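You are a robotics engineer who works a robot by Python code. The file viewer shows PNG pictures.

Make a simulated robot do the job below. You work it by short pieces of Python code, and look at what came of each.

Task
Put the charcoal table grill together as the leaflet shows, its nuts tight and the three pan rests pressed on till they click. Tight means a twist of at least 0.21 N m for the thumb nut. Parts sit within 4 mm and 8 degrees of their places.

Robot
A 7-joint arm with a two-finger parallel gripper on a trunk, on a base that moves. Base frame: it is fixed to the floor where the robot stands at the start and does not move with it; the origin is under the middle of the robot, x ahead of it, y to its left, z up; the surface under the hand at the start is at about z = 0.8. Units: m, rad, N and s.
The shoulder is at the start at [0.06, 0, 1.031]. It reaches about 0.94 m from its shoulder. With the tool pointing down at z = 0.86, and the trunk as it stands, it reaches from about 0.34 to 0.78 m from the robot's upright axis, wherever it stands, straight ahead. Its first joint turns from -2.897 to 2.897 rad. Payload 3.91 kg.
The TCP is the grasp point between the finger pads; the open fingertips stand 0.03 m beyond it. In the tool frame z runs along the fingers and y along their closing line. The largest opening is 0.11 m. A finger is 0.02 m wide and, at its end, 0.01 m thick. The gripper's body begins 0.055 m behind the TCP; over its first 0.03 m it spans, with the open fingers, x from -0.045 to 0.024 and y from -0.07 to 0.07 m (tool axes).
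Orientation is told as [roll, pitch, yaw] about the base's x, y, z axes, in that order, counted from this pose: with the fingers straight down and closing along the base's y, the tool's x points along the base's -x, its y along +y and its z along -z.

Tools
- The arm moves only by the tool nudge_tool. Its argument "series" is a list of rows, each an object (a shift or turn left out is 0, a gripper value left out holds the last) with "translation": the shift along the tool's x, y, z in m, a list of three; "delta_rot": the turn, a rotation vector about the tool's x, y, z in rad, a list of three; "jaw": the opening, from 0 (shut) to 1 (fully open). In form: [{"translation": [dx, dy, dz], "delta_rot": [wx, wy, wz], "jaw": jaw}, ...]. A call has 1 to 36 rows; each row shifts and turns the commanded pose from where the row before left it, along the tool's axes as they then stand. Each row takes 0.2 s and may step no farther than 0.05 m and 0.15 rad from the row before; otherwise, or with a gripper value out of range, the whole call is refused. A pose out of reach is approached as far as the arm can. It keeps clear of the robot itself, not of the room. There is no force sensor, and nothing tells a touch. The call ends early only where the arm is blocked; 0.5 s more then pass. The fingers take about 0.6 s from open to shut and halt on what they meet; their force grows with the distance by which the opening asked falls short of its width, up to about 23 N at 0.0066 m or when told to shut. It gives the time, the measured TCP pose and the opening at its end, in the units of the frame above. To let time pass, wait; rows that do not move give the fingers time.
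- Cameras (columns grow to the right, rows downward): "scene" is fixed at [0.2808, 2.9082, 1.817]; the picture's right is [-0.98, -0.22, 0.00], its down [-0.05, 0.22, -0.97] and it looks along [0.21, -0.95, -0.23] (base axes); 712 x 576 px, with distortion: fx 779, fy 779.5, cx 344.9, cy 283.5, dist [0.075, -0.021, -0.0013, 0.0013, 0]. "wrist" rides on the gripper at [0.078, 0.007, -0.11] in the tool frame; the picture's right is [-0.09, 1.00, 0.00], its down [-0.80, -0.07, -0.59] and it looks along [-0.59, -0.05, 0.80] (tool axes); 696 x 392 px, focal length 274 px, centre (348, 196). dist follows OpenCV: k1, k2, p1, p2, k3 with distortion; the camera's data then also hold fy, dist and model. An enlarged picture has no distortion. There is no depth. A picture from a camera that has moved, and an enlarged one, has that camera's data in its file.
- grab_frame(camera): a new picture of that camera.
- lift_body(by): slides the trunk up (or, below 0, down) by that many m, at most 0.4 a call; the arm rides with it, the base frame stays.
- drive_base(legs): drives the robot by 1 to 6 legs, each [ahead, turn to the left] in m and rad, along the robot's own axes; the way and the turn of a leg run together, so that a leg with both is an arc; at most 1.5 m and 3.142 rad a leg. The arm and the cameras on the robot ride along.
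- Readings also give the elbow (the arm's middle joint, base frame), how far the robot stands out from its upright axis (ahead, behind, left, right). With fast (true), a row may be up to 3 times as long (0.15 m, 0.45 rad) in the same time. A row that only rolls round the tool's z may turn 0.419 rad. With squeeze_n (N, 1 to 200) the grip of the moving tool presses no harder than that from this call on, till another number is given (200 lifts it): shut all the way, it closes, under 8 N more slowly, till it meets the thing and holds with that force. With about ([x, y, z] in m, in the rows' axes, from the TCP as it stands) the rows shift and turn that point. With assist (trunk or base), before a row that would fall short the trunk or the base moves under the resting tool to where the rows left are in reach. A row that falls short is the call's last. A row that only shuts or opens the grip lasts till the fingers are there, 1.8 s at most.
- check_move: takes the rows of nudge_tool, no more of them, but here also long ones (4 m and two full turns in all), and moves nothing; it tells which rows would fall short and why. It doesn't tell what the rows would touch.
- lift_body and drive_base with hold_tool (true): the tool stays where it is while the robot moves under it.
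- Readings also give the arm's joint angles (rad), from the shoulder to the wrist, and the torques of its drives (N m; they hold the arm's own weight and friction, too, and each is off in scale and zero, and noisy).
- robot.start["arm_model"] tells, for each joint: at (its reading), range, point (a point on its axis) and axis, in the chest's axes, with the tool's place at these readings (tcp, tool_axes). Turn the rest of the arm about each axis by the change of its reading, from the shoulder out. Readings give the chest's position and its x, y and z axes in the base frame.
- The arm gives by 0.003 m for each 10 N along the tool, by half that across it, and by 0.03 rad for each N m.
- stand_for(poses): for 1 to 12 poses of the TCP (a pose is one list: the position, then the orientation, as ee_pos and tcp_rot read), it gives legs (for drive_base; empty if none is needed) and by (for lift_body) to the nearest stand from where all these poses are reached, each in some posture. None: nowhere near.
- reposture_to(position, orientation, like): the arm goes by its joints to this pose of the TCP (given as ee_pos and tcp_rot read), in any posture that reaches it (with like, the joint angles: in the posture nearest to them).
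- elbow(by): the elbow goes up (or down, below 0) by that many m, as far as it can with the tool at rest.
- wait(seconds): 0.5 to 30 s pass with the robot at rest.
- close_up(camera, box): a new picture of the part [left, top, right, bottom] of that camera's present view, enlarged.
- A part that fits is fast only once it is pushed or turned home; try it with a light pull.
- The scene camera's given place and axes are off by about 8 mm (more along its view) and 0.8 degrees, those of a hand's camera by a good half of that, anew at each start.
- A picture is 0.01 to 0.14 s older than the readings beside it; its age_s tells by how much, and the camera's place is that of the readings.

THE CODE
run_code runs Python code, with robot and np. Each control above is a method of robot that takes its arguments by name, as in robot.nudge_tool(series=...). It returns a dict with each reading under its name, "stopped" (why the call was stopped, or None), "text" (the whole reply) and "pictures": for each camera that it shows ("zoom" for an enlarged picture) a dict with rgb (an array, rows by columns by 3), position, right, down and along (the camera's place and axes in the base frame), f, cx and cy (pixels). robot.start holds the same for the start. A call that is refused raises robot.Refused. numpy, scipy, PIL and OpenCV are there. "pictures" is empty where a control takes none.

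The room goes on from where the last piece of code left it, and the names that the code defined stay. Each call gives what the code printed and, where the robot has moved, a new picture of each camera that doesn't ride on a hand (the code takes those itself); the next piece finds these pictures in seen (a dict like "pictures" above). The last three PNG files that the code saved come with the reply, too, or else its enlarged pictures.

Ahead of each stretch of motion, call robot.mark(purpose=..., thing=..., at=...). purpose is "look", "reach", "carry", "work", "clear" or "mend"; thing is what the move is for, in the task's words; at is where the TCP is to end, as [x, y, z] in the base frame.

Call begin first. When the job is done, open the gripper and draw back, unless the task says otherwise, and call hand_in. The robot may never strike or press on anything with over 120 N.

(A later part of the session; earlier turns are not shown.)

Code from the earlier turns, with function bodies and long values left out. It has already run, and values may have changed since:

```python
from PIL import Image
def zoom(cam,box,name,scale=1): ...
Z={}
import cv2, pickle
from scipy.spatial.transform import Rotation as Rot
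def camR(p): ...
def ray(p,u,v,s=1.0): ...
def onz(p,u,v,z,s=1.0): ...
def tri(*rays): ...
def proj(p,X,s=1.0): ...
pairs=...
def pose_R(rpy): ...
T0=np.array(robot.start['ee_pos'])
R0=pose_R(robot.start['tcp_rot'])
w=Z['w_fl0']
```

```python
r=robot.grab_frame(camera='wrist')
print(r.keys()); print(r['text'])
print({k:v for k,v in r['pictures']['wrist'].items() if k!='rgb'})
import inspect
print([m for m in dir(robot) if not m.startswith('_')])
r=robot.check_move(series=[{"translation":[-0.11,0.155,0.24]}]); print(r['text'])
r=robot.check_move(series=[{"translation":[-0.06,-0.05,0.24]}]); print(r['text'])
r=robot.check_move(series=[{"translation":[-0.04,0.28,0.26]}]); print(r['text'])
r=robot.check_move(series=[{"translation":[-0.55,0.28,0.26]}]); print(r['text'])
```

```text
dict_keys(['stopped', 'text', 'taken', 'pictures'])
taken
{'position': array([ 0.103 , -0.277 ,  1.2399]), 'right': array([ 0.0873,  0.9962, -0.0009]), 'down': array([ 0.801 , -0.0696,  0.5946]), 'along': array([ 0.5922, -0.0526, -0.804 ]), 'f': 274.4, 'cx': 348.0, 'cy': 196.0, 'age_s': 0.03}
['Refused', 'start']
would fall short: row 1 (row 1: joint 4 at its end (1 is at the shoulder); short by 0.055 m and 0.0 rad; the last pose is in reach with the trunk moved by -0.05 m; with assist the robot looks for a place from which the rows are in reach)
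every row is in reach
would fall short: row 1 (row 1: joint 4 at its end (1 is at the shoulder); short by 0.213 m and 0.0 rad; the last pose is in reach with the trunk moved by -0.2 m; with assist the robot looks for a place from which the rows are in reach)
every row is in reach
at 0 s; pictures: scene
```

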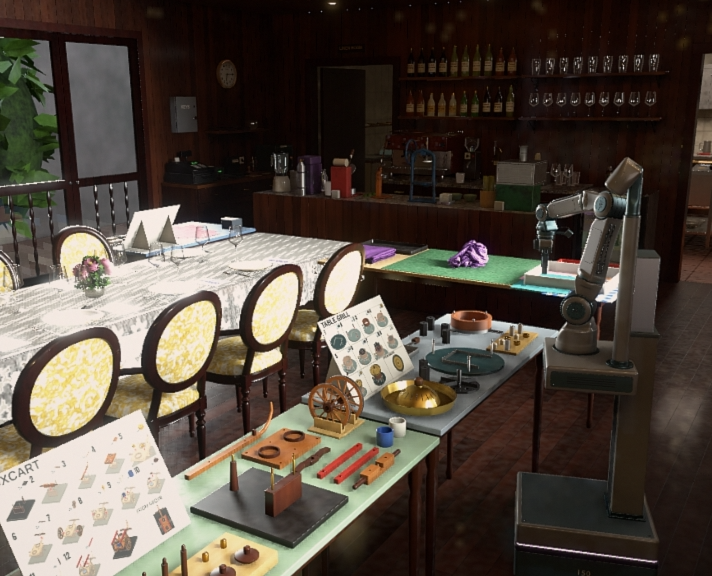

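```python
from scipy.optimize import least_squares
from scipy.sparse import lil_matrix
POSE={}   # pose id -> dict(T,R,gap)
PIC={}    # name -> (pic dict, cam, pose id, display scale)
POSE[0]=dict(T=T0,R=R0,gap=0.11)
for k,p in Z.items(): PIC[k]=(p,'wrist' if k.startswith('w_') else 'scene',0,1.5)
OBS=[]    # (pic, point, u, v, sigma in shown px)
for k,v in pairs.items():
    for n,a,b in v: OBS.append((n,k,a,b,2.5))
# tool-fixed points: name -> (x, side, extra y, z)
TOOLPT={'fLn':(0.0098,-1,0.0003,0.0298),'fLf':(-0.0098,-1,0.0003,0.0298),'fRn':(0.0098,1,0.0003,0.0298),'fRf':(-0.0098,1,0.0003,0.0298),
        'fRon':(0.0098,1,0.008,0.03),'fRof':(-0.0098,1,0.008,0.03),'fLif':(-0.0098,-1,0.002,0.03)}
OBS+=[('w_fl0','fLn',655,118,4),('w_fl0','fLf',745,368,5),('w_fr0','fRn',288,103,4),('w_fr0','fRf',253,372,6),
      ('s_grip0','fRon',559,731,3),('s_grip0','fRof',493,728,3)]
CONS=[]   # (function of points dict -> residual array)
Mpos=np.array([0.078,0.007,-0.11]); MR=R0.T@camR(Z['w_fl0'])
SC=robot.start['pictures']['scene']; SCR=camR(SC); SCP=np.array(SC['position'])
CAL=dict(s=np.zeros(6),w=np.zeros(6),n={})
def cam_true(cam,pid,cal=None):
    cal=cal or CAL
    if cam=='scene':
        return SCP+cal['s'][:3], SCR@Rot.from_rotvec(cal['s'][3:]).as_matrix()
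    T,R=tcp_true(pid,cal)
    return T+R@(Mpos+cal['w'][:3]), R@MR@Rot.from_rotvec(cal['w'][3:]).as_matrix()
def tcp_true(pid,cal=None):
    cal=cal or CAL
    n=cal['n'].get(pid,np.zeros(6)); P=POSE[pid]
    return P['T']+n[:3], Rot.from_rotvec(n[3:]).as_matrix()@P['R']
def pj(name,X,cal=None):
    p,cam,pid,s=PIC[name]; o,R=cam_true(cam,pid,cal)
    c=(np.asarray(X,float)-o)@R
    u=p['f']*c[...,0]/c[...,2]+p['cx']; v=p.get('fy',p['f'])*c[...,1]/c[...,2]+p['cy']
    return np.stack([(u+PXO)*s-0.5,(v+PXO)*s-0.5],-1)
PXO=0.0   # picture coordinates: cx=348 of 696 is the middle, so pixel edges are integers
def ry(name,u,v,cal=None):
    p,cam,pid,s=PIC[name]; o,R=cam_true(cam,pid,cal)
    d=R@np.array([((u+0.5)/s-PXO-p['cx'])/p['f'],((v+0.5)/s-PXO-p['cy'])/p.get('fy',p['f']),1]); return o,d/np.linalg.norm(d)
def atz(name,u,v,z):
    o,d=ry(name,u,v); return o+d*(z-o[2])/d[2]
def toolpt(k,pid,cal=None):
    x,sd,e,z=TOOLPT[k]; T,R=tcp_true(pid,cal)
    return T+R@np.array([x,sd*(POSE[pid]['gap']/2+e),z])
PT={}
SIGN=(0.0005,0.001)
def solve(verbose=True,thr=2.5):
    global CAL
    names=sorted({o[1] for o in OBS if o[1] not in TOOLPT})
    pids=sorted({PIC[o[0]][2] for o in OBS if PIC[o[0]][1]=='wrist' or o[1] in TOOLPT})
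    for k in names:
        if k not in PT:
            rs=[ry(o[0],o[2],o[3]) for o in OBS if o[1]==k]
            PT[k]=tri(*rs)[0] if len(rs)>1 else rs[0][0]+rs[0][1]*(0.84-rs[0][0][2])/rs[0][1][2]
    x0=np.concatenate([CAL['s'],CAL['w']]+[CAL['n'].get(i,np.zeros(6)) for i in pids]+[PT[k] for k in names])
    def unpack(x):
        cal=dict(s=x[:6],w=x[6:12],n={i:x[12+6*j:18+6*j] for j,i in enumerate(pids)})
        b=12+6*len(pids); return cal,{k:x[b+3*j:b+3*j+3] for j,k in enumerate(names)}
    bypic={}
    for o in OBS: bypic.setdefault(o[0],[]).append(o)
    order=[o for n in bypic for o in bypic[n]]
    def res(x):
        cal,pt=unpack(x); r=[]
        for n,os in bypic.items():
            X=np.array([toolpt(o[1],PIC[n][2],cal) if o[1] in TOOLPT else pt[o[1]] for o in os])
            A=np.array([o[2:5] for o in os],float)
            r.append(((pj(n,X,cal)-A[:,:2])/A[:,2:]).ravel())
        r+= [cal['s']/np.array([.006,.008,.005,.01,.01,.01]),cal['w']/np.array([.003,.003,.003,.005,.005,.005])]
        r+= [cal['n'][i]/np.repeat(SIGN,3) for i in pids]
        r+= [np.atleast_1d(c(pt)) for c in CONS]
        r+= [(x[12+6*len(pids):]-x0[12+6*len(pids):])/0.3]
        return np.concatenate(r)
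    s=least_squares(res,x0,x_scale=0.001,loss='soft_l1',f_scale=2.0)
    CAL,pt=unpack(s.x); PT.update(pt)
    r=res(s.x); C=np.linalg.inv(s.jac.T@s.jac); sd=np.sqrt(np.diag(C))
    if verbose:
        print('scene',CAL['s'],'sd',sd[:6]); print('wrist',CAL['w'],'sd',sd[6:12]); print('rms',np.sqrt(np.mean(r[:2*len(order)]**2)))
        for j,o in enumerate(order):
            if np.hypot(*r[2*j:2*j+2])>thr: print('  big',o,r[2*j:2*j+2]*o[4])
    b=12+6*len(pids)
    return {k:sd[b+3*j:b+3*j+3] for j,k in enumerate(names)}
def same(ks,ax,sg=0.0002): return lambda pt:np.array([pt[k][ax]-pt[ks[0]][ax] for k in ks[1:]]).ravel()/sg
OBS+=[('base','studR',864,114,2.5),('w_fr0','studR',868,436,3),('base','studF',207,111,2.5),('base','studFb',203,278,2.5),
      ('pot','pinC',270,161,2.5)]
CONS=[same(['sl1top','sl2top','sl3top'],2),same(['nut1','nut2','nut3'],2),same(['rest1','rest2'],2),same(['trayA','trayB'],2,0.0006),
      same(['pinA','pinB','pinC'],2),same(['studL','studR','studF'],2),same(['studLb','studRb','studFb'],2,0.0005),same(['coal5','coal6'],2),
      same(['studL','studLb'],slice(0,2),0.0004),same(['studR','studRb'],slice(0,2),0.0004),same(['studF','studFb'],slice(0,2),0.0004)]
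sd=solve()
for k in sd: print(k,PT[k],sd[k])
```

```text
scene [-0.0004 -0.0007 -0.0033 -0.0112 -0.005   0.0013] sd [0.0053 0.0076 0.0045 0.0018 0.0016 0.0036]
wrist [0.0031 0.0032 0.0039 0.0018 0.0016 0.0064] sd [0.0005 0.0007 0.0005 0.0037 0.0038 0.0018]
rms 0.34217470706559855
coal5 [0.6008 0.2114 0.8535] [0.002  0.0031 0.0019]
coal6 [0.587  0.2805 0.8535] [0.002  0.0034 0.0019]
gratepost [0.4644 0.296  0.8607] [0.0019 0.0034 0.0018]
lug0 [ 0.3475 -0.3738  0.8021] [0.0015 0.0018 0.0016]
nut1 [ 0.2368 -0.2904  0.825 ] [0.0013 0.0013 0.0012]
nut2 [ 0.3115 -0.2268  0.825 ] [0.0014 0.0015 0.0012]
nut3 [ 0.2725 -0.1779  0.825 ] [0.0013 0.0014 0.0012]
pinA [ 0.4093 -0.4694  0.8625] [0.0014 0.002  0.0016]
pinB [ 0.4554 -0.3363  0.8625] [0.0015 0.0018 0.0016]
pinC [ 0.548  -0.4425  0.8625] [0.0017 0.0044 0.0016]
rest1 [ 0.2763 -0.2619  0.8316] [0.0013 0.0014 0.0013]
rest2 [ 0.3318 -0.1786  0.8316] [0.0014 0.0015 0.0013]
sl1top [ 0.2607 -0.348   0.8501] [0.0012 0.0014 0.0012]
sl2top [ 0.2937 -0.3054  0.8501] [0.0012 0.0014 0.0012]
sl3top [ 0.309  -0.1122  0.8502] [0.0013 0.0015 0.0012]
studF [0.5884 0.0023 0.8711] [0.0019 0.0041 0.0014]
studFb [0.5884 0.0023 0.8104] [0.002  0.0041 0.0016]
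studL [0.4395 0.1701 0.8711] [0.0017 0.0027 0.0014]
studLb [0.4394 0.1702 0.8104] [0.0017 0.0027 0.0015]
studR [ 0.3668 -0.042   0.8711] [0.0014 0.0016 0.0014]
studRb [ 0.3667 -0.042   0.8104] [0.0014 0.0017 0.0015]
trayA [ 0.1874 -0.364   0.8091] [0.0013 0.0014 0.0013]
trayB [ 0.2728 -0.0793  0.8092] [0.0014 0.0016 0.0013]
at 0 s; pictures: none, as the robot has not moved
```

```python
for nm,(pic,u,v,z) in {
 'coal1':('coal',507,183,0.8535),'coal2':('coal',407,257,0.8535),'coal3':('coal',713,275,0.8535),'coal4':('coal',731,361,0.8535),
 'coal4b':('coal',733,561,0.799),'coal2b':('coal',397,451,0.799),
 'panknob':('pan',518,204,0.885),'panfront':('pan',528,650,0.799),'panL':('pan',66,378,0.835),'panR':('pan',968,405,0.835),
 'drawknob_b':('coal',298,565,0.812),'drawcorner_b':('coal',343,686,0.799),'drawcorner_t':('coal',343,612,0.82),
 'railRtip':('base',865,329,0.8104),'railLtip':('base',715,445,0.8104),'railLback':('base',289,366,0.8104),'railRback_in':('base',462,264,0.8104),
 'rest3':('tray',246,414,0.8316)}.items():
    print(nm,atz(pic,u,v,z))
Z['leafbase']=zoom('scene',[375,330,440,385],'a.png',1.5); PIC['leafbase']=(Z['leafbase'],'scene',0,1.5)
Z['s_robot']=zoom('scene',[510,290,670,420],'b.png',1.5); PIC['s_robot']=(Z['s_robot'],'scene',0,1.5)
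Z['w_leaf']=zoom('wrist',[540,240,696,392],'c.png',1.5); PIC['w_leaf']=(Z['w_leaf'],'wrist',0,1.5)
```

```text
coal1 [ 0.6401 -0.3497  0.8535]
coal2 [ 0.6601 -0.2657  0.8535]
coal3 [ 0.5693 -0.2666  0.8535]
coal4 [ 0.5557 -0.1823  0.8535]
coal4b [ 0.5518 -0.1642  0.799 ]
coal2b [ 0.6594 -0.2466  0.799 ]
panknob [0.5838 0.4757 0.885 ]
panfront [0.5649 0.5845 0.799 ]
panL [0.7059 0.5075 0.835 ]
panR [0.4574 0.4731 0.835 ]
drawknob_b [ 0.6687 -0.0948  0.812 ]
drawcorner_b [ 0.6471 -0.0304  0.799 ]
drawcorner_t [ 0.6477 -0.0323  0.82  ]
railRtip [0.3619 0.0071 0.8104]
railLtip [0.405  0.1335 0.8104]
railLback [0.5497 0.0866 0.8104]
railRback_in [ 0.5019 -0.0318  0.8104]
rest3 [ 0.3567 -0.1228  0.8316]
at 0 s; pictures: a.png, b.png, c.png
```

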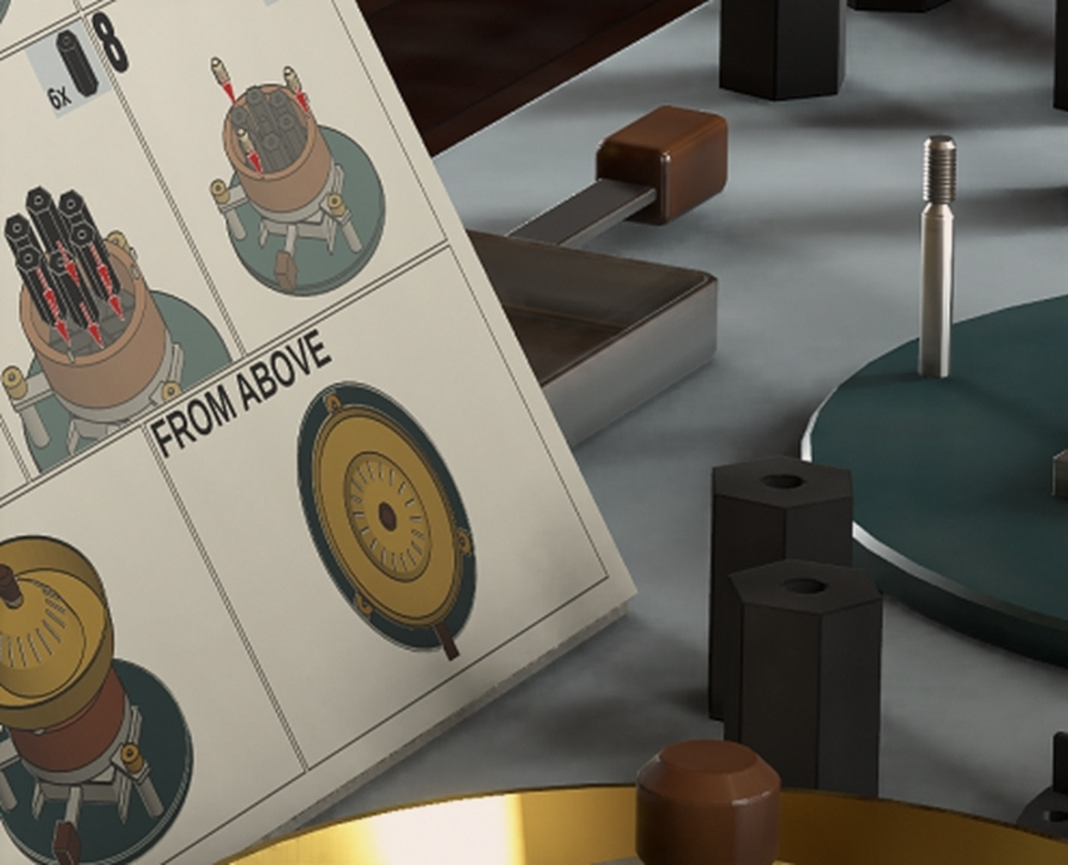

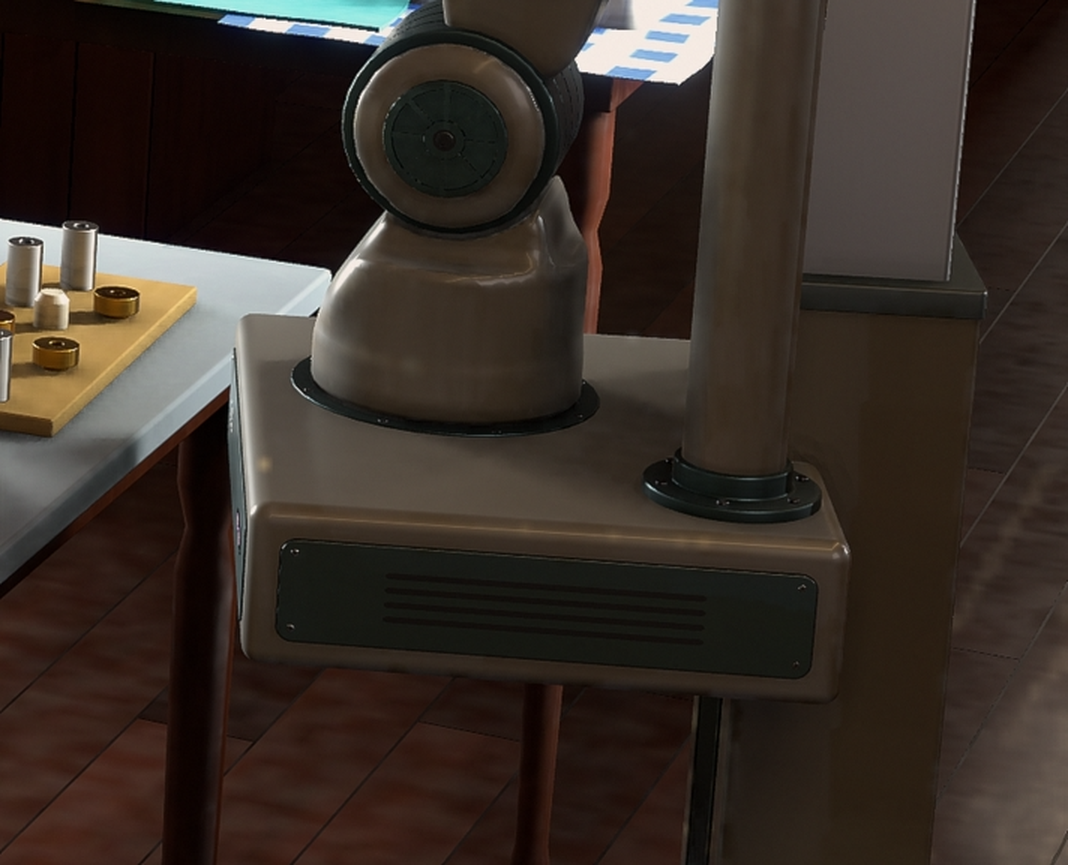

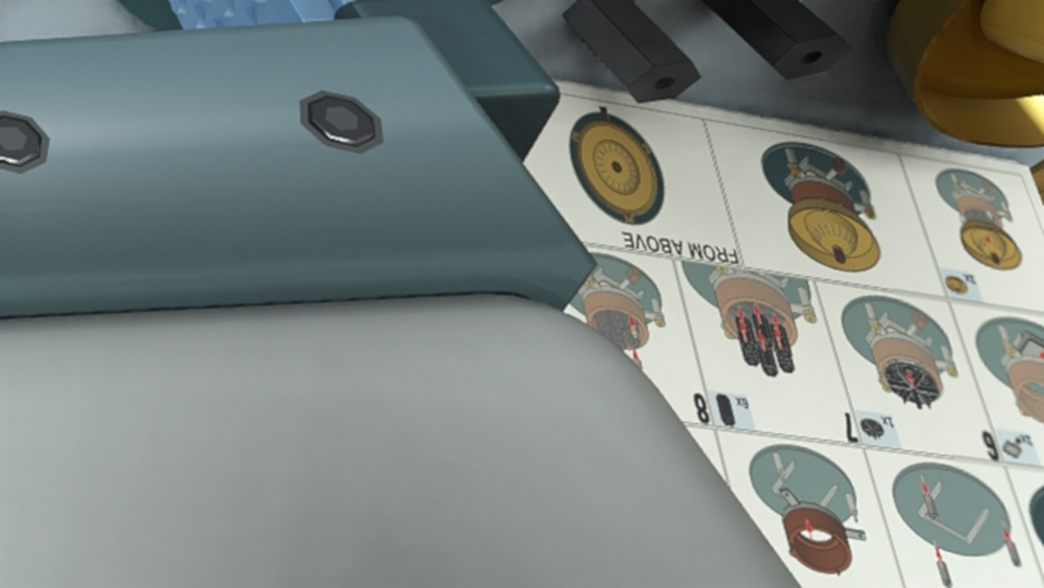

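```python
from scipy.spatial.transform import Slerp
from scipy.interpolate import PchipInterpolator
ST=dict(T=T0.copy(),R=R0.copy(),gap=0.11,pid=0,last=None)
LOG=[]
def took(r,show=True):
    ST['T']=np.array(r['ee_pos']);ST['R']=pose_R(r['tcp_rot']);ST['gap']=r['finger_gap'];ST['pid']+=1;ST['last']=r
    POSE[ST['pid']]=dict(T=ST['T'].copy(),R=ST['R'].copy(),gap=ST['gap'])
    LOG.append({k:v for k,v in r.items() if k not in('pictures','text')})
    if show: print('pid',ST['pid'],'t',r['clock'],'pos',r['ee_pos'],'rot',r['tcp_rot'],'gap',r['finger_gap'],'stop',r['stopped'],'\n   q',r['joint angles'],'tq',r['joint torques'])
    return r
def Ryaw(yaw,pitch=0,roll=0): return pose_R([roll,pitch,yaw])
def rows_from(poses,T,R,jaws=None):
    rows=[]
    for i,(P,Q) in enumerate(poses):
        row={'translation':[float(a) for a in R.T@(P-T)],'delta_rot':[float(a) for a in Rot.from_matrix(R.T@Q).as_rotvec()]}
        if jaws is not None and jaws[i] is not None: row['jaw']=float(jaws[i])
        rows.append(row);T,R=P,Q
    return rows
def smooth_path(pts,blend=0.03):
    pts=[np.array(p,float) for p in pts]; out=[pts[0]]
    for a,b,c in zip(pts,pts[1:],pts[2:]):
        la,lc=np.linalg.norm(b-a),np.linalg.norm(c-b); d=min(blend,la*0.5,lc*0.5)
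        p,q=b+(a-b)*d/la,b+(c-b)*d/lc
        for t in np.linspace(0,1,12): out.append((1-t)**2*p+2*t*(1-t)*b+t*t*q)
    out.append(pts[-1]); out=np.array(out)
    s=np.r_[0,np.cumsum(np.linalg.norm(np.diff(out,axis=0),axis=1))]
    return out,s
def plan(pts,R1=None,v=0.04,w=0.13,blend=0.03,rot_span=(0,1),jaw=None,jaw_at=0.0,T=None,R=None,nmin=1):
    T=ST['T'] if T is None else T; R=ST['R'] if R is None else R; R1=R if R1 is None else R1
    out,s=smooth_path([T]+list(pts),blend); L=s[-1]
    rv=Rot.from_matrix(R1@R.T).as_rotvec() if np.ndim(R1)==2 else np.array(R1)
    n=max(nmin,1)
    while True:
        t=np.arange(1,n+1)/n
        if n>=4:
            a=min(0.3,2.0/n); vm=1/(1-a)
            u=np.where(t<a,vm*t*t/(2*a),np.where(t>1-a,1-vm*(1-t)**2/(2*a),vm*(t-a/2)))
        else: u=t
        ur=np.clip((u-rot_span[0])/(rot_span[1]-rot_span[0]),0,1)
        if np.max(np.diff(np.r_[0,u]))*L<=v and np.max(np.diff(np.r_[0,ur]))*np.linalg.norm(rv)<=w: break
        n+=1
    P=np.stack([np.interp(u*L,s,out[:,k]) for k in range(3)],1) if L>0 else np.tile(T,(n,1))
    poses=[(P[i],Rot.from_rotvec(rv*ur[i]).as_matrix()@R) for i in range(n)]
    jaws=[None]*n
    if jaw is not None: jaws[int(np.argmax(u>=jaw_at))]=jaw/0.11
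    return rows_from(poses,T,R,jaws)
def run(rows,**kw):
    return took(robot.nudge_tool(series=rows,**kw))
def go(pts,R1=None,squeeze=None,check=True,**kw):
    rows=plan(pts,R1,**kw)
    if check:
        c=robot.check_move(series=rows)
        if 'every row is in reach' not in c['text']: raise RuntimeError(c['text'])
    return run(rows,**({'squeeze_n':squeeze} if squeeze else {}))
def shot(name,cam,box,file=None,s=1.5):
    p=zoom(cam,[int(round(b)) for b in box],file or name+'.png',s); Z[name]=p; PIC[name]=(p,cam,ST['pid'],s); return p
def full(name,cam='wrist',file=None,s=1.5):
    p=robot.grab_frame(camera=cam)['pictures'][cam]
    im=Image.fromarray(p['rgb']); im.resize((int(im.width*s),int(im.height*s)),Image.LANCZOS).save(file or name+'.png')
    Z[name]=p; PIC[name]=(p,cam,ST['pid'],s); return p
def pix(cam,X):
    o,R=cam_true(cam,ST['pid']); c=(np.asarray(X,float)-o)@R
    if cam=='wrist': return np.array([274.4*c[0]/c[2]+348,274.4*c[1]/c[2]+196])
    K=np.array([[779,0,344.9],[0,779.5,283.5],[0,0,1]])
    return cv2.projectPoints(c.reshape(1,3),np.zeros(3),np.zeros(3),K,np.array(SC['dist']))[0].ravel()
def look(name,cam,X,width,file=None,s=1.5):
    W,H=(696,392) if cam=='wrist' else (712,576)
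    u,v=pix(cam,X); h=width*H/W
    u=np.clip(u,width/2,W-width/2); v=np.clip(v,h/2,H-h/2)
    return shot(name,cam,[u-width/2,v-h/2,u+width/2,v+h/2],file,s)
robot.mark(purpose='reach',thing='first sleeve',at=[0.261,-0.348,0.86])
r=took(robot.drive_base(legs=[[-0.06,0]])); print(r['robot x, y, heading'])
p=full('w1'); print(ST['R'].T@(p['position']-ST['T']))
r=go([[0.261,-0.348,1.0],[0.261,-0.348,0.925]],Ryaw(0),jaw=0.046,blend=0.06)
p=full('w2'); print(ST['R'].T@(p['position']-ST['T']))
look('w2a','wrist',PT['sl1top'],174)
look('s2a','scene',[0.261,-0.348,0.87],70)
```

```text
pid 1 t 1.2 pos [0.1195, -0.2839, 1.1282] rot [0.001, 0.0, -0.001] gap 0.11 stop None 
   q [0.222, -0.288, -0.77, 2.089, -0.209, 1.269, -0.908] tq [0.66, -1.3, 1.79, -8.07, 0.05, 0.05, 0.05]
[-0.0629, -0.0033, -0.001]
[ 0.0771  0.0064 -0.1118]
pid 2 t 3.5 pos [0.2599, -0.348, 0.926] rot [0.001, 0.0, -0.001] gap 0.0462 stop None 
   q [0.356, 0.468, -0.695, 2.046, 0.426, 0.773, -1.309] tq [0.2, -14.19, -2.98, -5.55, -0.07, -0.01, 0.06]
[ 0.0777  0.0082 -0.1103]
at 3 s; pictures: scene, w2.png, w2a.png, s2a.png
```

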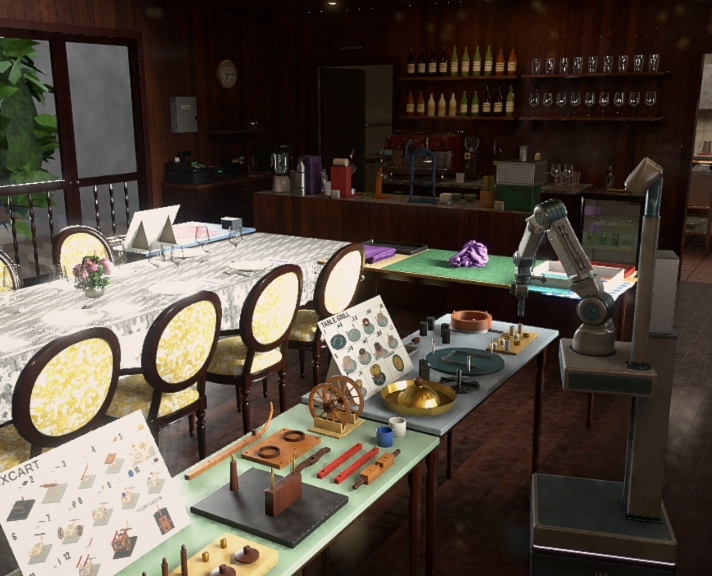

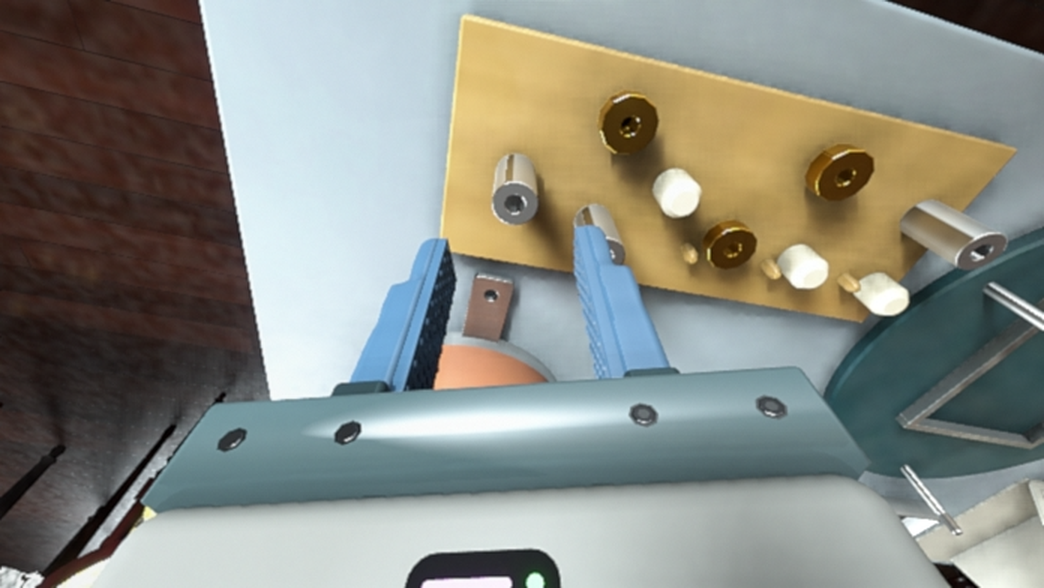

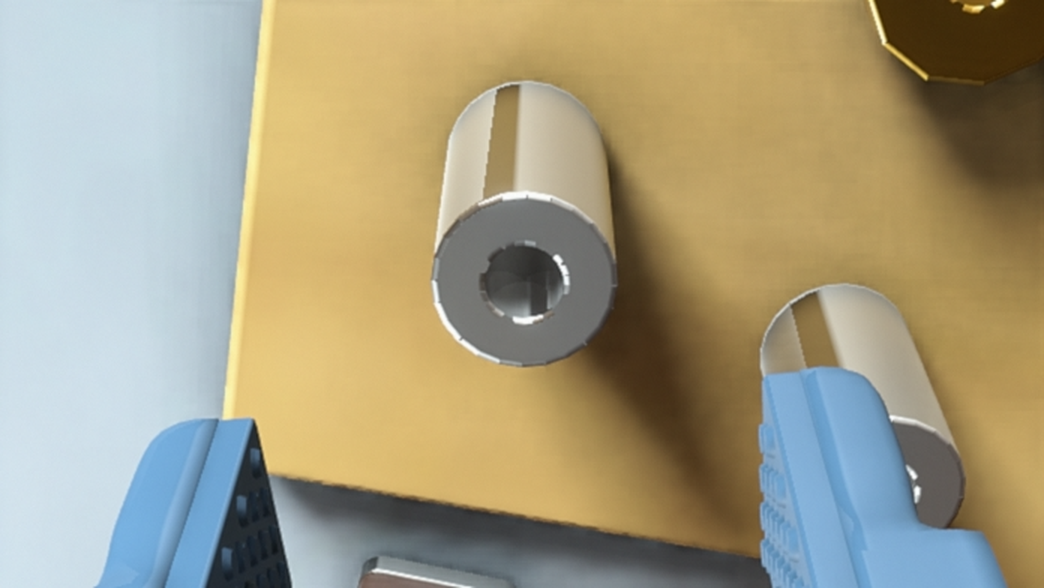

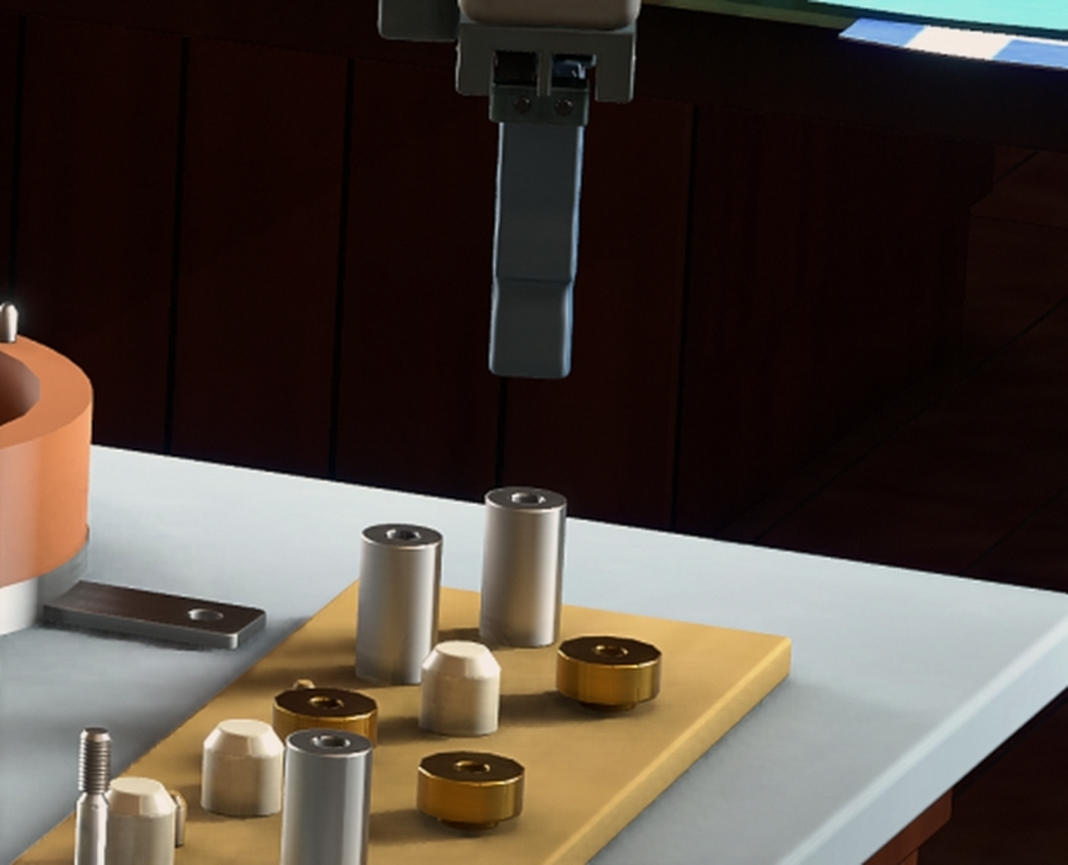

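```python
def fuse(pid,p):
    P=POSE[pid]
    if P.get('fused'): return
    Rc=camR(p)@MR.T
    Rm=Rot.from_rotvec(0.5*Rot.from_matrix(Rc@P['R'].T).as_rotvec()).as_matrix()@P['R']
    Tc=np.array(p['position'])-Rm@Mpos
    P['T0']=P['T'].copy();P['R0']=P['R'].copy(); P['T']=(P['T']+Tc)/2; P['R']=Rm; P['fused']=True
for pid,n in((0,'w_fl0'),(1,'w1'),(2,'w2')):
    print(Rot.from_matrix(POSE[pid]['R'].T@camR(Z[n])@MR.T).as_rotvec())
    fuse(pid,Z[n])
SIGN=(0.00045,0.0008)
shot('w2b','wrist',[380,50,610,220])
shot('w2c','wrist',[520,90,696,260])
shot('w2d','wrist',[530,250,696,392])
```

```text
[0. 0. 0.]
[-0.0014  0.0005 -0.0004]
[-0.001  -0.0007  0.0005]
at 3 s; pictures: w2b.png, w2c.png, w2d.png
```

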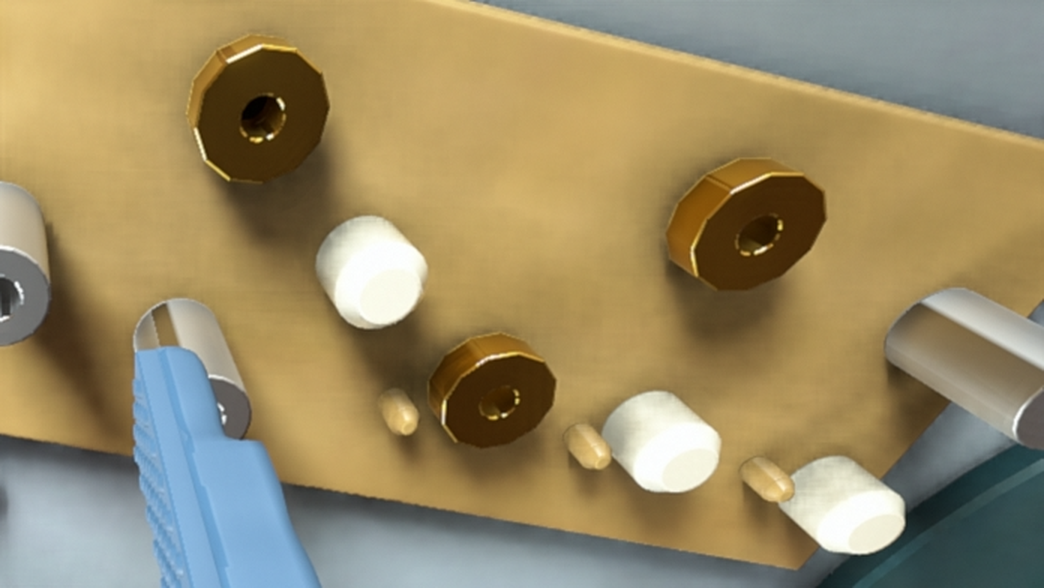

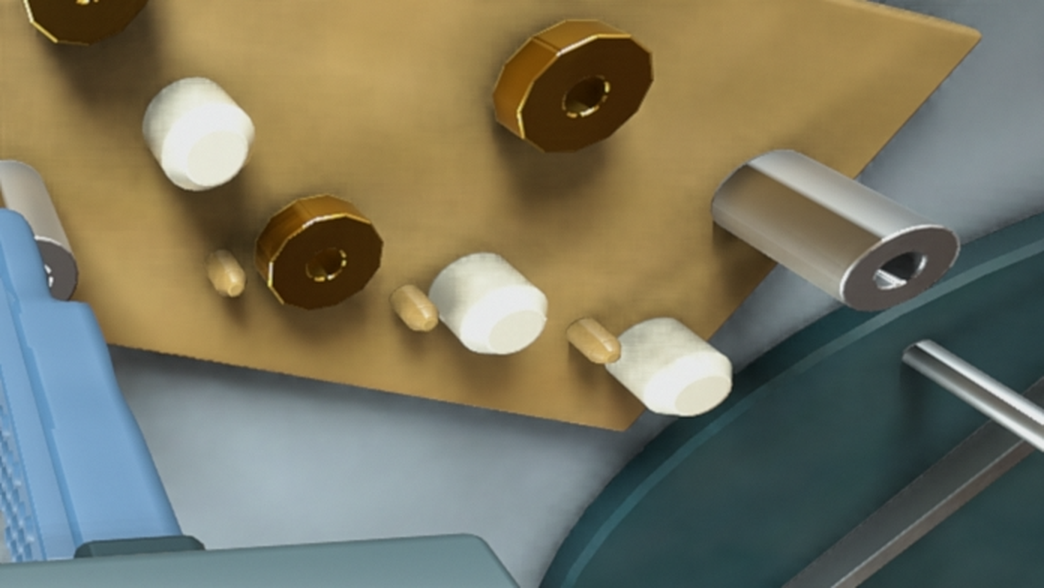

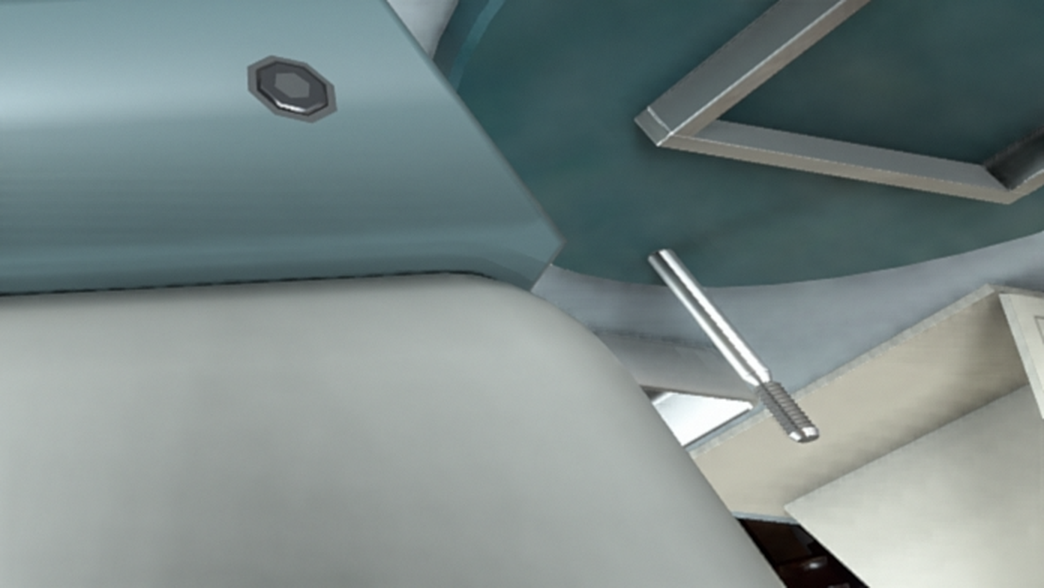

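```python
OBS+=[('w2a','sl1top',524,282,2),('w2a','fLn',253,419,3),('w2a','fRn',764,376,3),
 ('w2b','nut1',263,117,2),('w2b','nut2',499,403,2),('w2b','nut3',759,234,2),('w2b','rest1',388,297,3),('w2b','rest2',689,469,3),('w2b','rest3',877,531,3),
 ('w2c','sl3top',900,269,2),('w2c','trayB',980,37,3),('w2c','trayC',625,430,3),('w2c','studRb',920,353,4),('w2c','rest3',704,394,3),
 ('w2d','studF',806,437,3),('w2d','studFb',661,257,4),('tray','rest3',246,414,3),('tray','trayC',99,505,3),
 ('w2','lug0',491,295,1),('w2','trayA',463,18,1.2),('w2','trayD',441,251,1.2),('w_tray','trayD',66,398,3),
 ('s2a','fRon',571,379,3),('s2a','fRof',489,377,3)]
CONS[2]=same(['rest1','rest2','rest3'],2); CONS[3]=same(['trayA','trayB','trayC','trayD'],2,0.0006)
sd=solve()
for k in sd: print(k,PT[k],sd[k])
z=PT['sl1top'][2]
print('sleeve dia',np.linalg.norm(atz('w2a',432,282,z)-atz('w2a',617,280,z)),'hole',np.linalg.norm(atz('w2a',485,282,z)-atz('w2a',564,281,z)))
z=PT['nut1'][2]
print('nut dia',np.linalg.norm(atz('w2b',197,125,z)-atz('w2b',329,107,z)),'hole',np.linalg.norm(atz('w2b',243,118,z)-atz('w2b',284,115,z)))
print(tcp_true(2))
```

```text
scene [ 0.0015 -0.008  -0.0055 -0.0109 -0.0041  0.001 ] sd [0.0051 0.0076 0.0045 0.0015 0.0016 0.0023]
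wrist [0.0031 0.0029 0.004  0.0023 0.0035 0.007 ] sd [0.0003 0.0004 0.0004 0.0022 0.0024 0.0016]
rms 0.4355625543308641
coal5 [0.5993 0.2117 0.8551] [0.0015 0.0023 0.0012]
coal6 [0.5855 0.2808 0.8551] [0.0016 0.0024 0.0012]
gratepost [0.4634 0.2963 0.8624] [0.0014 0.0024 0.0012]
lug0 [ 0.3462 -0.3724  0.8039] [0.0009 0.0009 0.0011]
nut1 [ 0.236  -0.2894  0.8267] [0.0006 0.0006 0.0007]
nut2 [ 0.3105 -0.2261  0.8267] [0.0008 0.0007 0.0008]
nut3 [ 0.2716 -0.1773  0.8267] [0.0007 0.0008 0.0008]
pinA [ 0.4078 -0.4675  0.8642] [0.001  0.0013 0.001 ]
pinB [ 0.4539 -0.335   0.8642] [0.0011 0.0012 0.001 ]
pinC [ 0.5462 -0.4409  0.8642] [0.0013 0.004  0.001 ]
rest1 [ 0.2754 -0.2607  0.8336] [0.0007 0.0007 0.0008]
rest2 [ 0.3307 -0.1776  0.8336] [0.0008 0.0009 0.0008]
rest3 [ 0.3559 -0.1206  0.8336] [0.0009 0.0011 0.0008]
sl1top [ 0.2595 -0.3469  0.8516] [0.0006 0.0005 0.0007]
sl2top [ 0.2929 -0.3045  0.8516] [0.0008 0.001  0.0007]
sl3top [ 0.308  -0.1121  0.8516] [0.0008 0.001  0.0007]
studF [0.5869 0.0018 0.8724] [0.0013 0.0016 0.0009]
studFb [0.5869 0.0019 0.8121] [0.0013 0.0017 0.0011]
studL [0.4384 0.1704 0.8724] [0.0012 0.0018 0.0009]
studLb [0.4384 0.1705 0.8121] [0.0012 0.0018 0.001 ]
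studR [ 0.3659 -0.0415  0.8725] [0.0009 0.0011 0.0009]
studRb [ 0.3658 -0.0415  0.8121] [0.0009 0.0011 0.001 ]
trayA [ 0.1869 -0.3629  0.8108] [0.0006 0.0007 0.0008]
trayB [ 0.2722 -0.0788  0.811 ] [0.0008 0.0011 0.0008]
trayC [ 0.3893 -0.1133  0.8108] [0.001  0.0013 0.0009]
trayD [ 0.3039 -0.3975  0.8109] [0.0011 0.0009 0.001 ]
sleeve dia 0.021683804544238915 hole 0.009261707084211574
nut dia 0.027014882049857202 hole 0.008422008200882923
(array([ 0.2605, -0.3473,  0.926 ]), array([[-1.    ,  0.0013,  0.0005],
       [ 0.0013,  1.    ,  0.0016],
       [-0.0005,  0.0016, -1.    ]]))
at 3 s; pictures: none, as the robot has not moved
```

```python
def sync():
    ST['T'],ST['R']=tcp_true(ST['pid'])
def refresh():
    p=robot.grab_frame(camera='wrist')['pictures']['wrist']; fuse(ST['pid'],p); sync(); return p
def down_grip(pts,R1=None,squeeze=12,v=0.03,**kw):
    rows=plan(pts,R1,v=v,**kw)+[{'translation':[0,0,0]},{'jaw':0.0}]
    c=robot.check_move(series=rows)
    if 'every row is in reach' not in c['text']: raise RuntimeError(c['text'])
    r=run(rows,squeeze_n=squeeze); refresh(); return r
sync()
s=PT['sl1top']
robot.mark(purpose='reach',thing='first sleeve',at=[s[0],s[1],0.862])
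r=down_grip([[s[0],s[1],0.862]],Ryaw(0),nmin=4)
print(ST['T'])
look('w3a','wrist',ST['T']+[0,0,-0.02],150)
if 0.018<r['finger_gap']<0.024:
    f=PT['studF']
    robot.mark(purpose='carry',thing='first sleeve to the far stud',at=[f[0],f[1],0.862])
    r=go([[s[0],s[1],0.955],[f[0],f[1],0.955],[f[0],f[1],0.930]],Ryaw(0),blend=0.035,v=0.045)
    refresh(); print(ST['T'])
    look('w4a','wrist',f+[0,0,0.005],130)
    look('s4a','scene',f+[0,0,0.01],50)
```

```text
pid 3 t 6.7 pos [0.2616, -0.3485, 0.8613] rot [0.001, 0.0, -0.001] gap 0.0 stop None 
   q [0.438, 0.59, -0.599, 2.075, 0.555, 0.637, -1.417] tq [0.78, -15.35, -2.82, -4.75, -0.01, 0.04, 0.11]
[ 0.2614 -0.3474  0.8617]
at 7 s; pictures: scene, w3a.png
```

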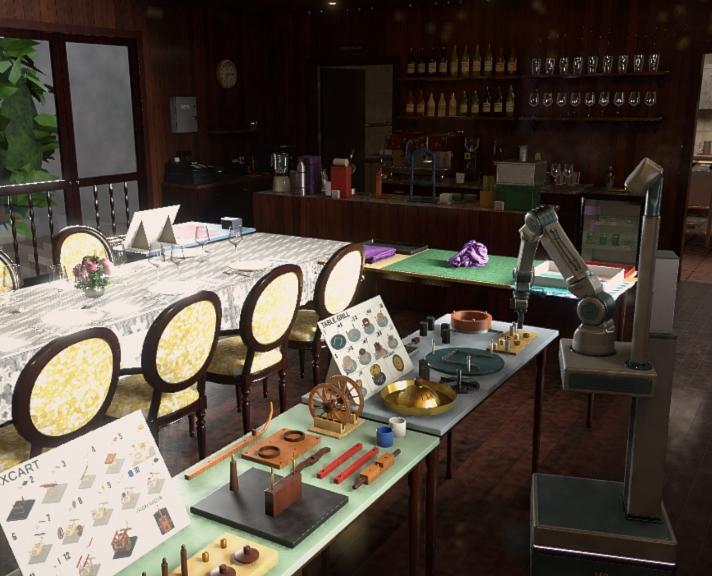

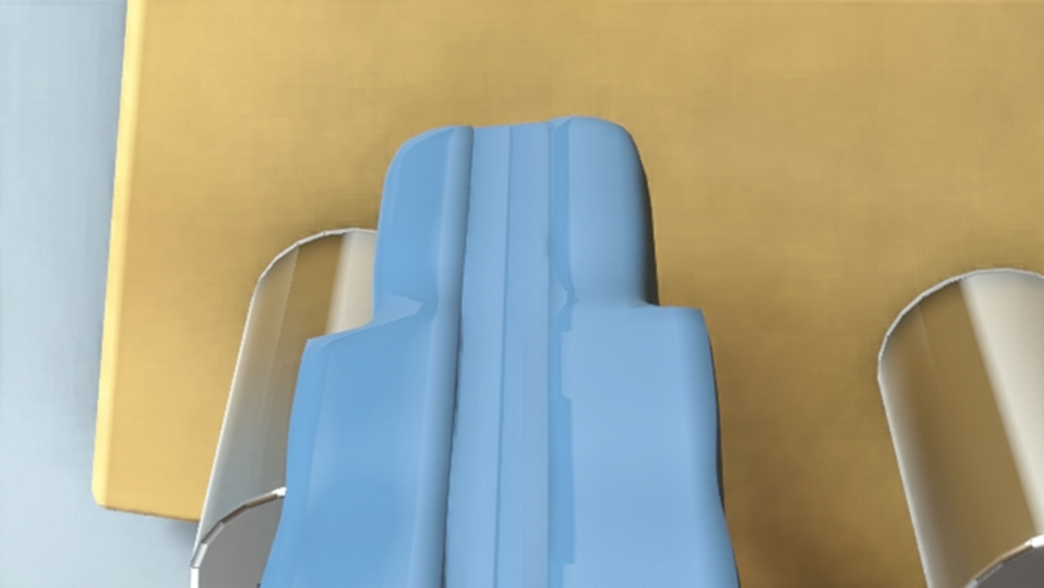

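```python
look('s3a','scene',[0.27,-0.348,0.85],56)
full('w3')
print(ST['last']['text'])
print(plan([[s[0],s[1],0.862]],Ryaw(0),v=0.03,nmin=4,T=tcp_true(2)[0],R=tcp_true(2)[1]))
```

```text
clock: 6.7
ee_pos: [0.2616, -0.3485, 0.8613]
tcp_rot: [0.001, 0.0, -0.001]
finger_gap: 0.0
joint angles: [0.438, 0.59, -0.599, 2.075, 0.555, 0.637, -1.417]
joint torques: [0.78, -15.35, -2.82, -4.75, -0.01, 0.04, 0.11]
elbow: [0.2047, -0.1203, 1.3309]
joints allow a turn about the tool's z of: [4.887, -2.967]
trunk travel left (down, up): [-0.476, 0.134]
robot x, y, heading: [-0.0629, -0.0033, -0.001]
stands out: [0.368, 0.25, 0.258, 0.404]
chest position: [-0.0595, 0.0005, 1.0304]
chest axes: [[1.0, 0.0, 0.0001], [0.0, 1.0, 0.0001], [-0.0001, -0.0001, 1.0]]
[{'translation': [0.00014784513777096268, 5.192674941528886e-05, 0.009528347052670444], 'delta_rot': [0.00023777644125736808, 7.27897683740068e-05, -0.00019925103120554046]}, {'translation': [0.00034725275187987866, 0.00012796333899103946, 0.022486894598486063], 'delta_rot': [0.0005611524013673884, 0.000171783853362656, -0.0004702324336450754]}, {'translation': [0.0003433266901535538, 0.00014074427641133148, 0.022486878520722283], 'delta_rot': [0.0005611524013673887, 0.00017178385336265607, -0.0004702324336450759]}, {'translation': [0.00014381128063070973, 6.505226908230356e-05, 0.00952832821884571], 'delta_rot': [0.00023777644125736795, 7.278976837400685e-05, -0.00019925103120554033]}]
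at 7 s; pictures: s3a.png, w3.png
```

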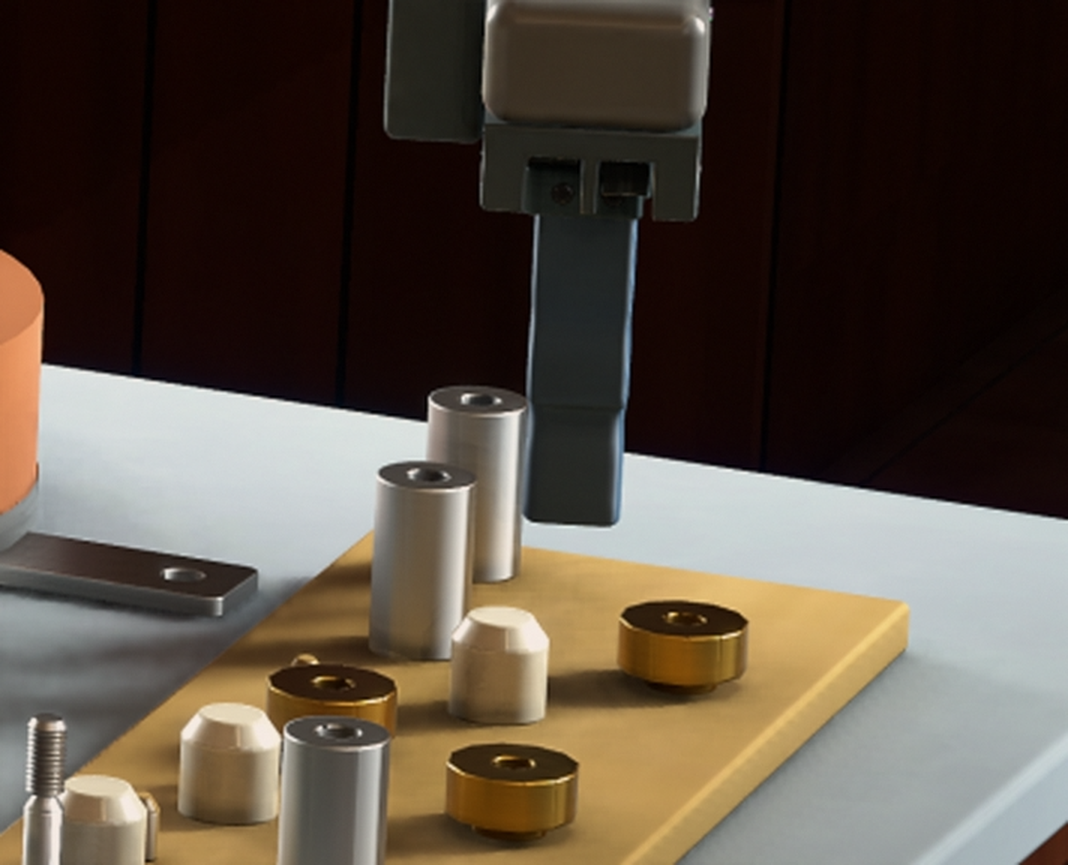

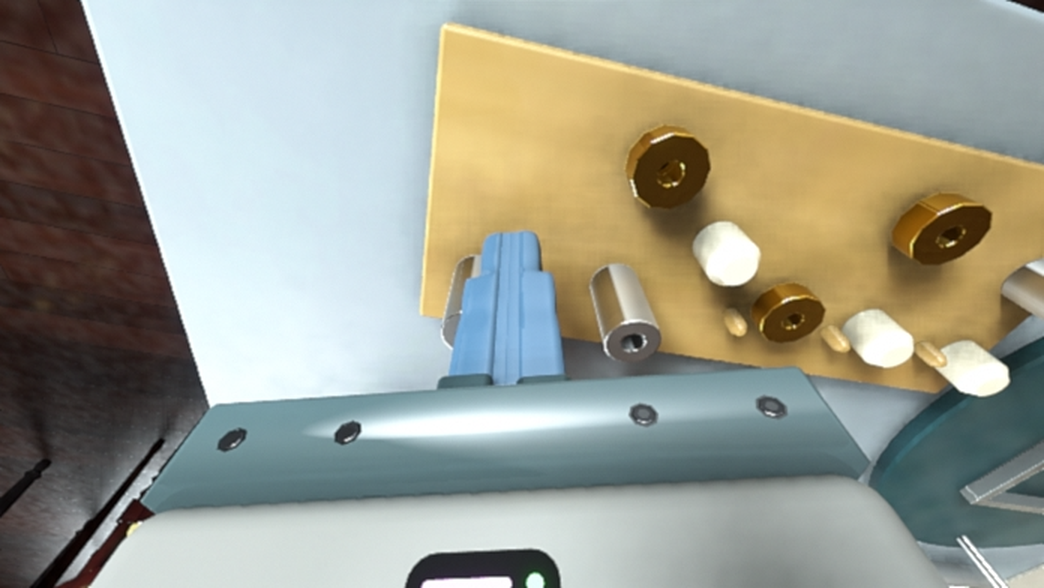

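```python
X=atz('s3a',478,399,0.8516); print(X)
print('check sl2',atz('s3a',427,475,0.8516),PT['sl2top'], pj('w3',PT['sl2top']),pj('w3',PT['nut1']))
print(pj('w3a',X+[0,-0.011,0]),pj('w3a',X+[-0.011,0,-0.04]),pj('w3a',X+[-0.011,0,0]))
```

```text
[ 0.2825 -0.3668  0.8516]
check sl2 [ 0.2926 -0.3047  0.8516] [ 0.2929 -0.3045  0.8516] [631.7883 342.3595] [670.4118 171.4559]
[178.4212 604.3875] [333.6036 226.9928] [287.1922 490.3094]
at 7 s; pictures: none, as the robot has not moved
```

```python
robot.mark(purpose='mend',thing='first sleeve',at=[0.2825,-0.3668,0.862])
T=ST['T']
r=go([[T[0],T[1],0.90],[0.2825,-0.3668,0.90]],Ryaw(0),jaw=0.05,jaw_at=0.45,blend=0.012,v=0.02)
refresh(); print(ST['T'])
look('w4a','wrist',[0.2825,-0.3668,0.85],174)
look('s4a','scene',[0.2825,-0.3668,0.86],56)
```

```text
pid 4 t 8.1 pos [0.283, -0.368, 0.9001] rot [0.001, 0.0, -0.001] gap 0.0504 stop None 
   q [0.408, 0.569, -0.644, 1.962, 0.483, 0.768, -1.333] tq [0.13, -15.95, -2.86, -5.41, 0.13, 0.0, 0.07]
[ 0.2826 -0.367   0.901 ]
at 8 s; pictures: scene, w4a.png, s4a.png
```

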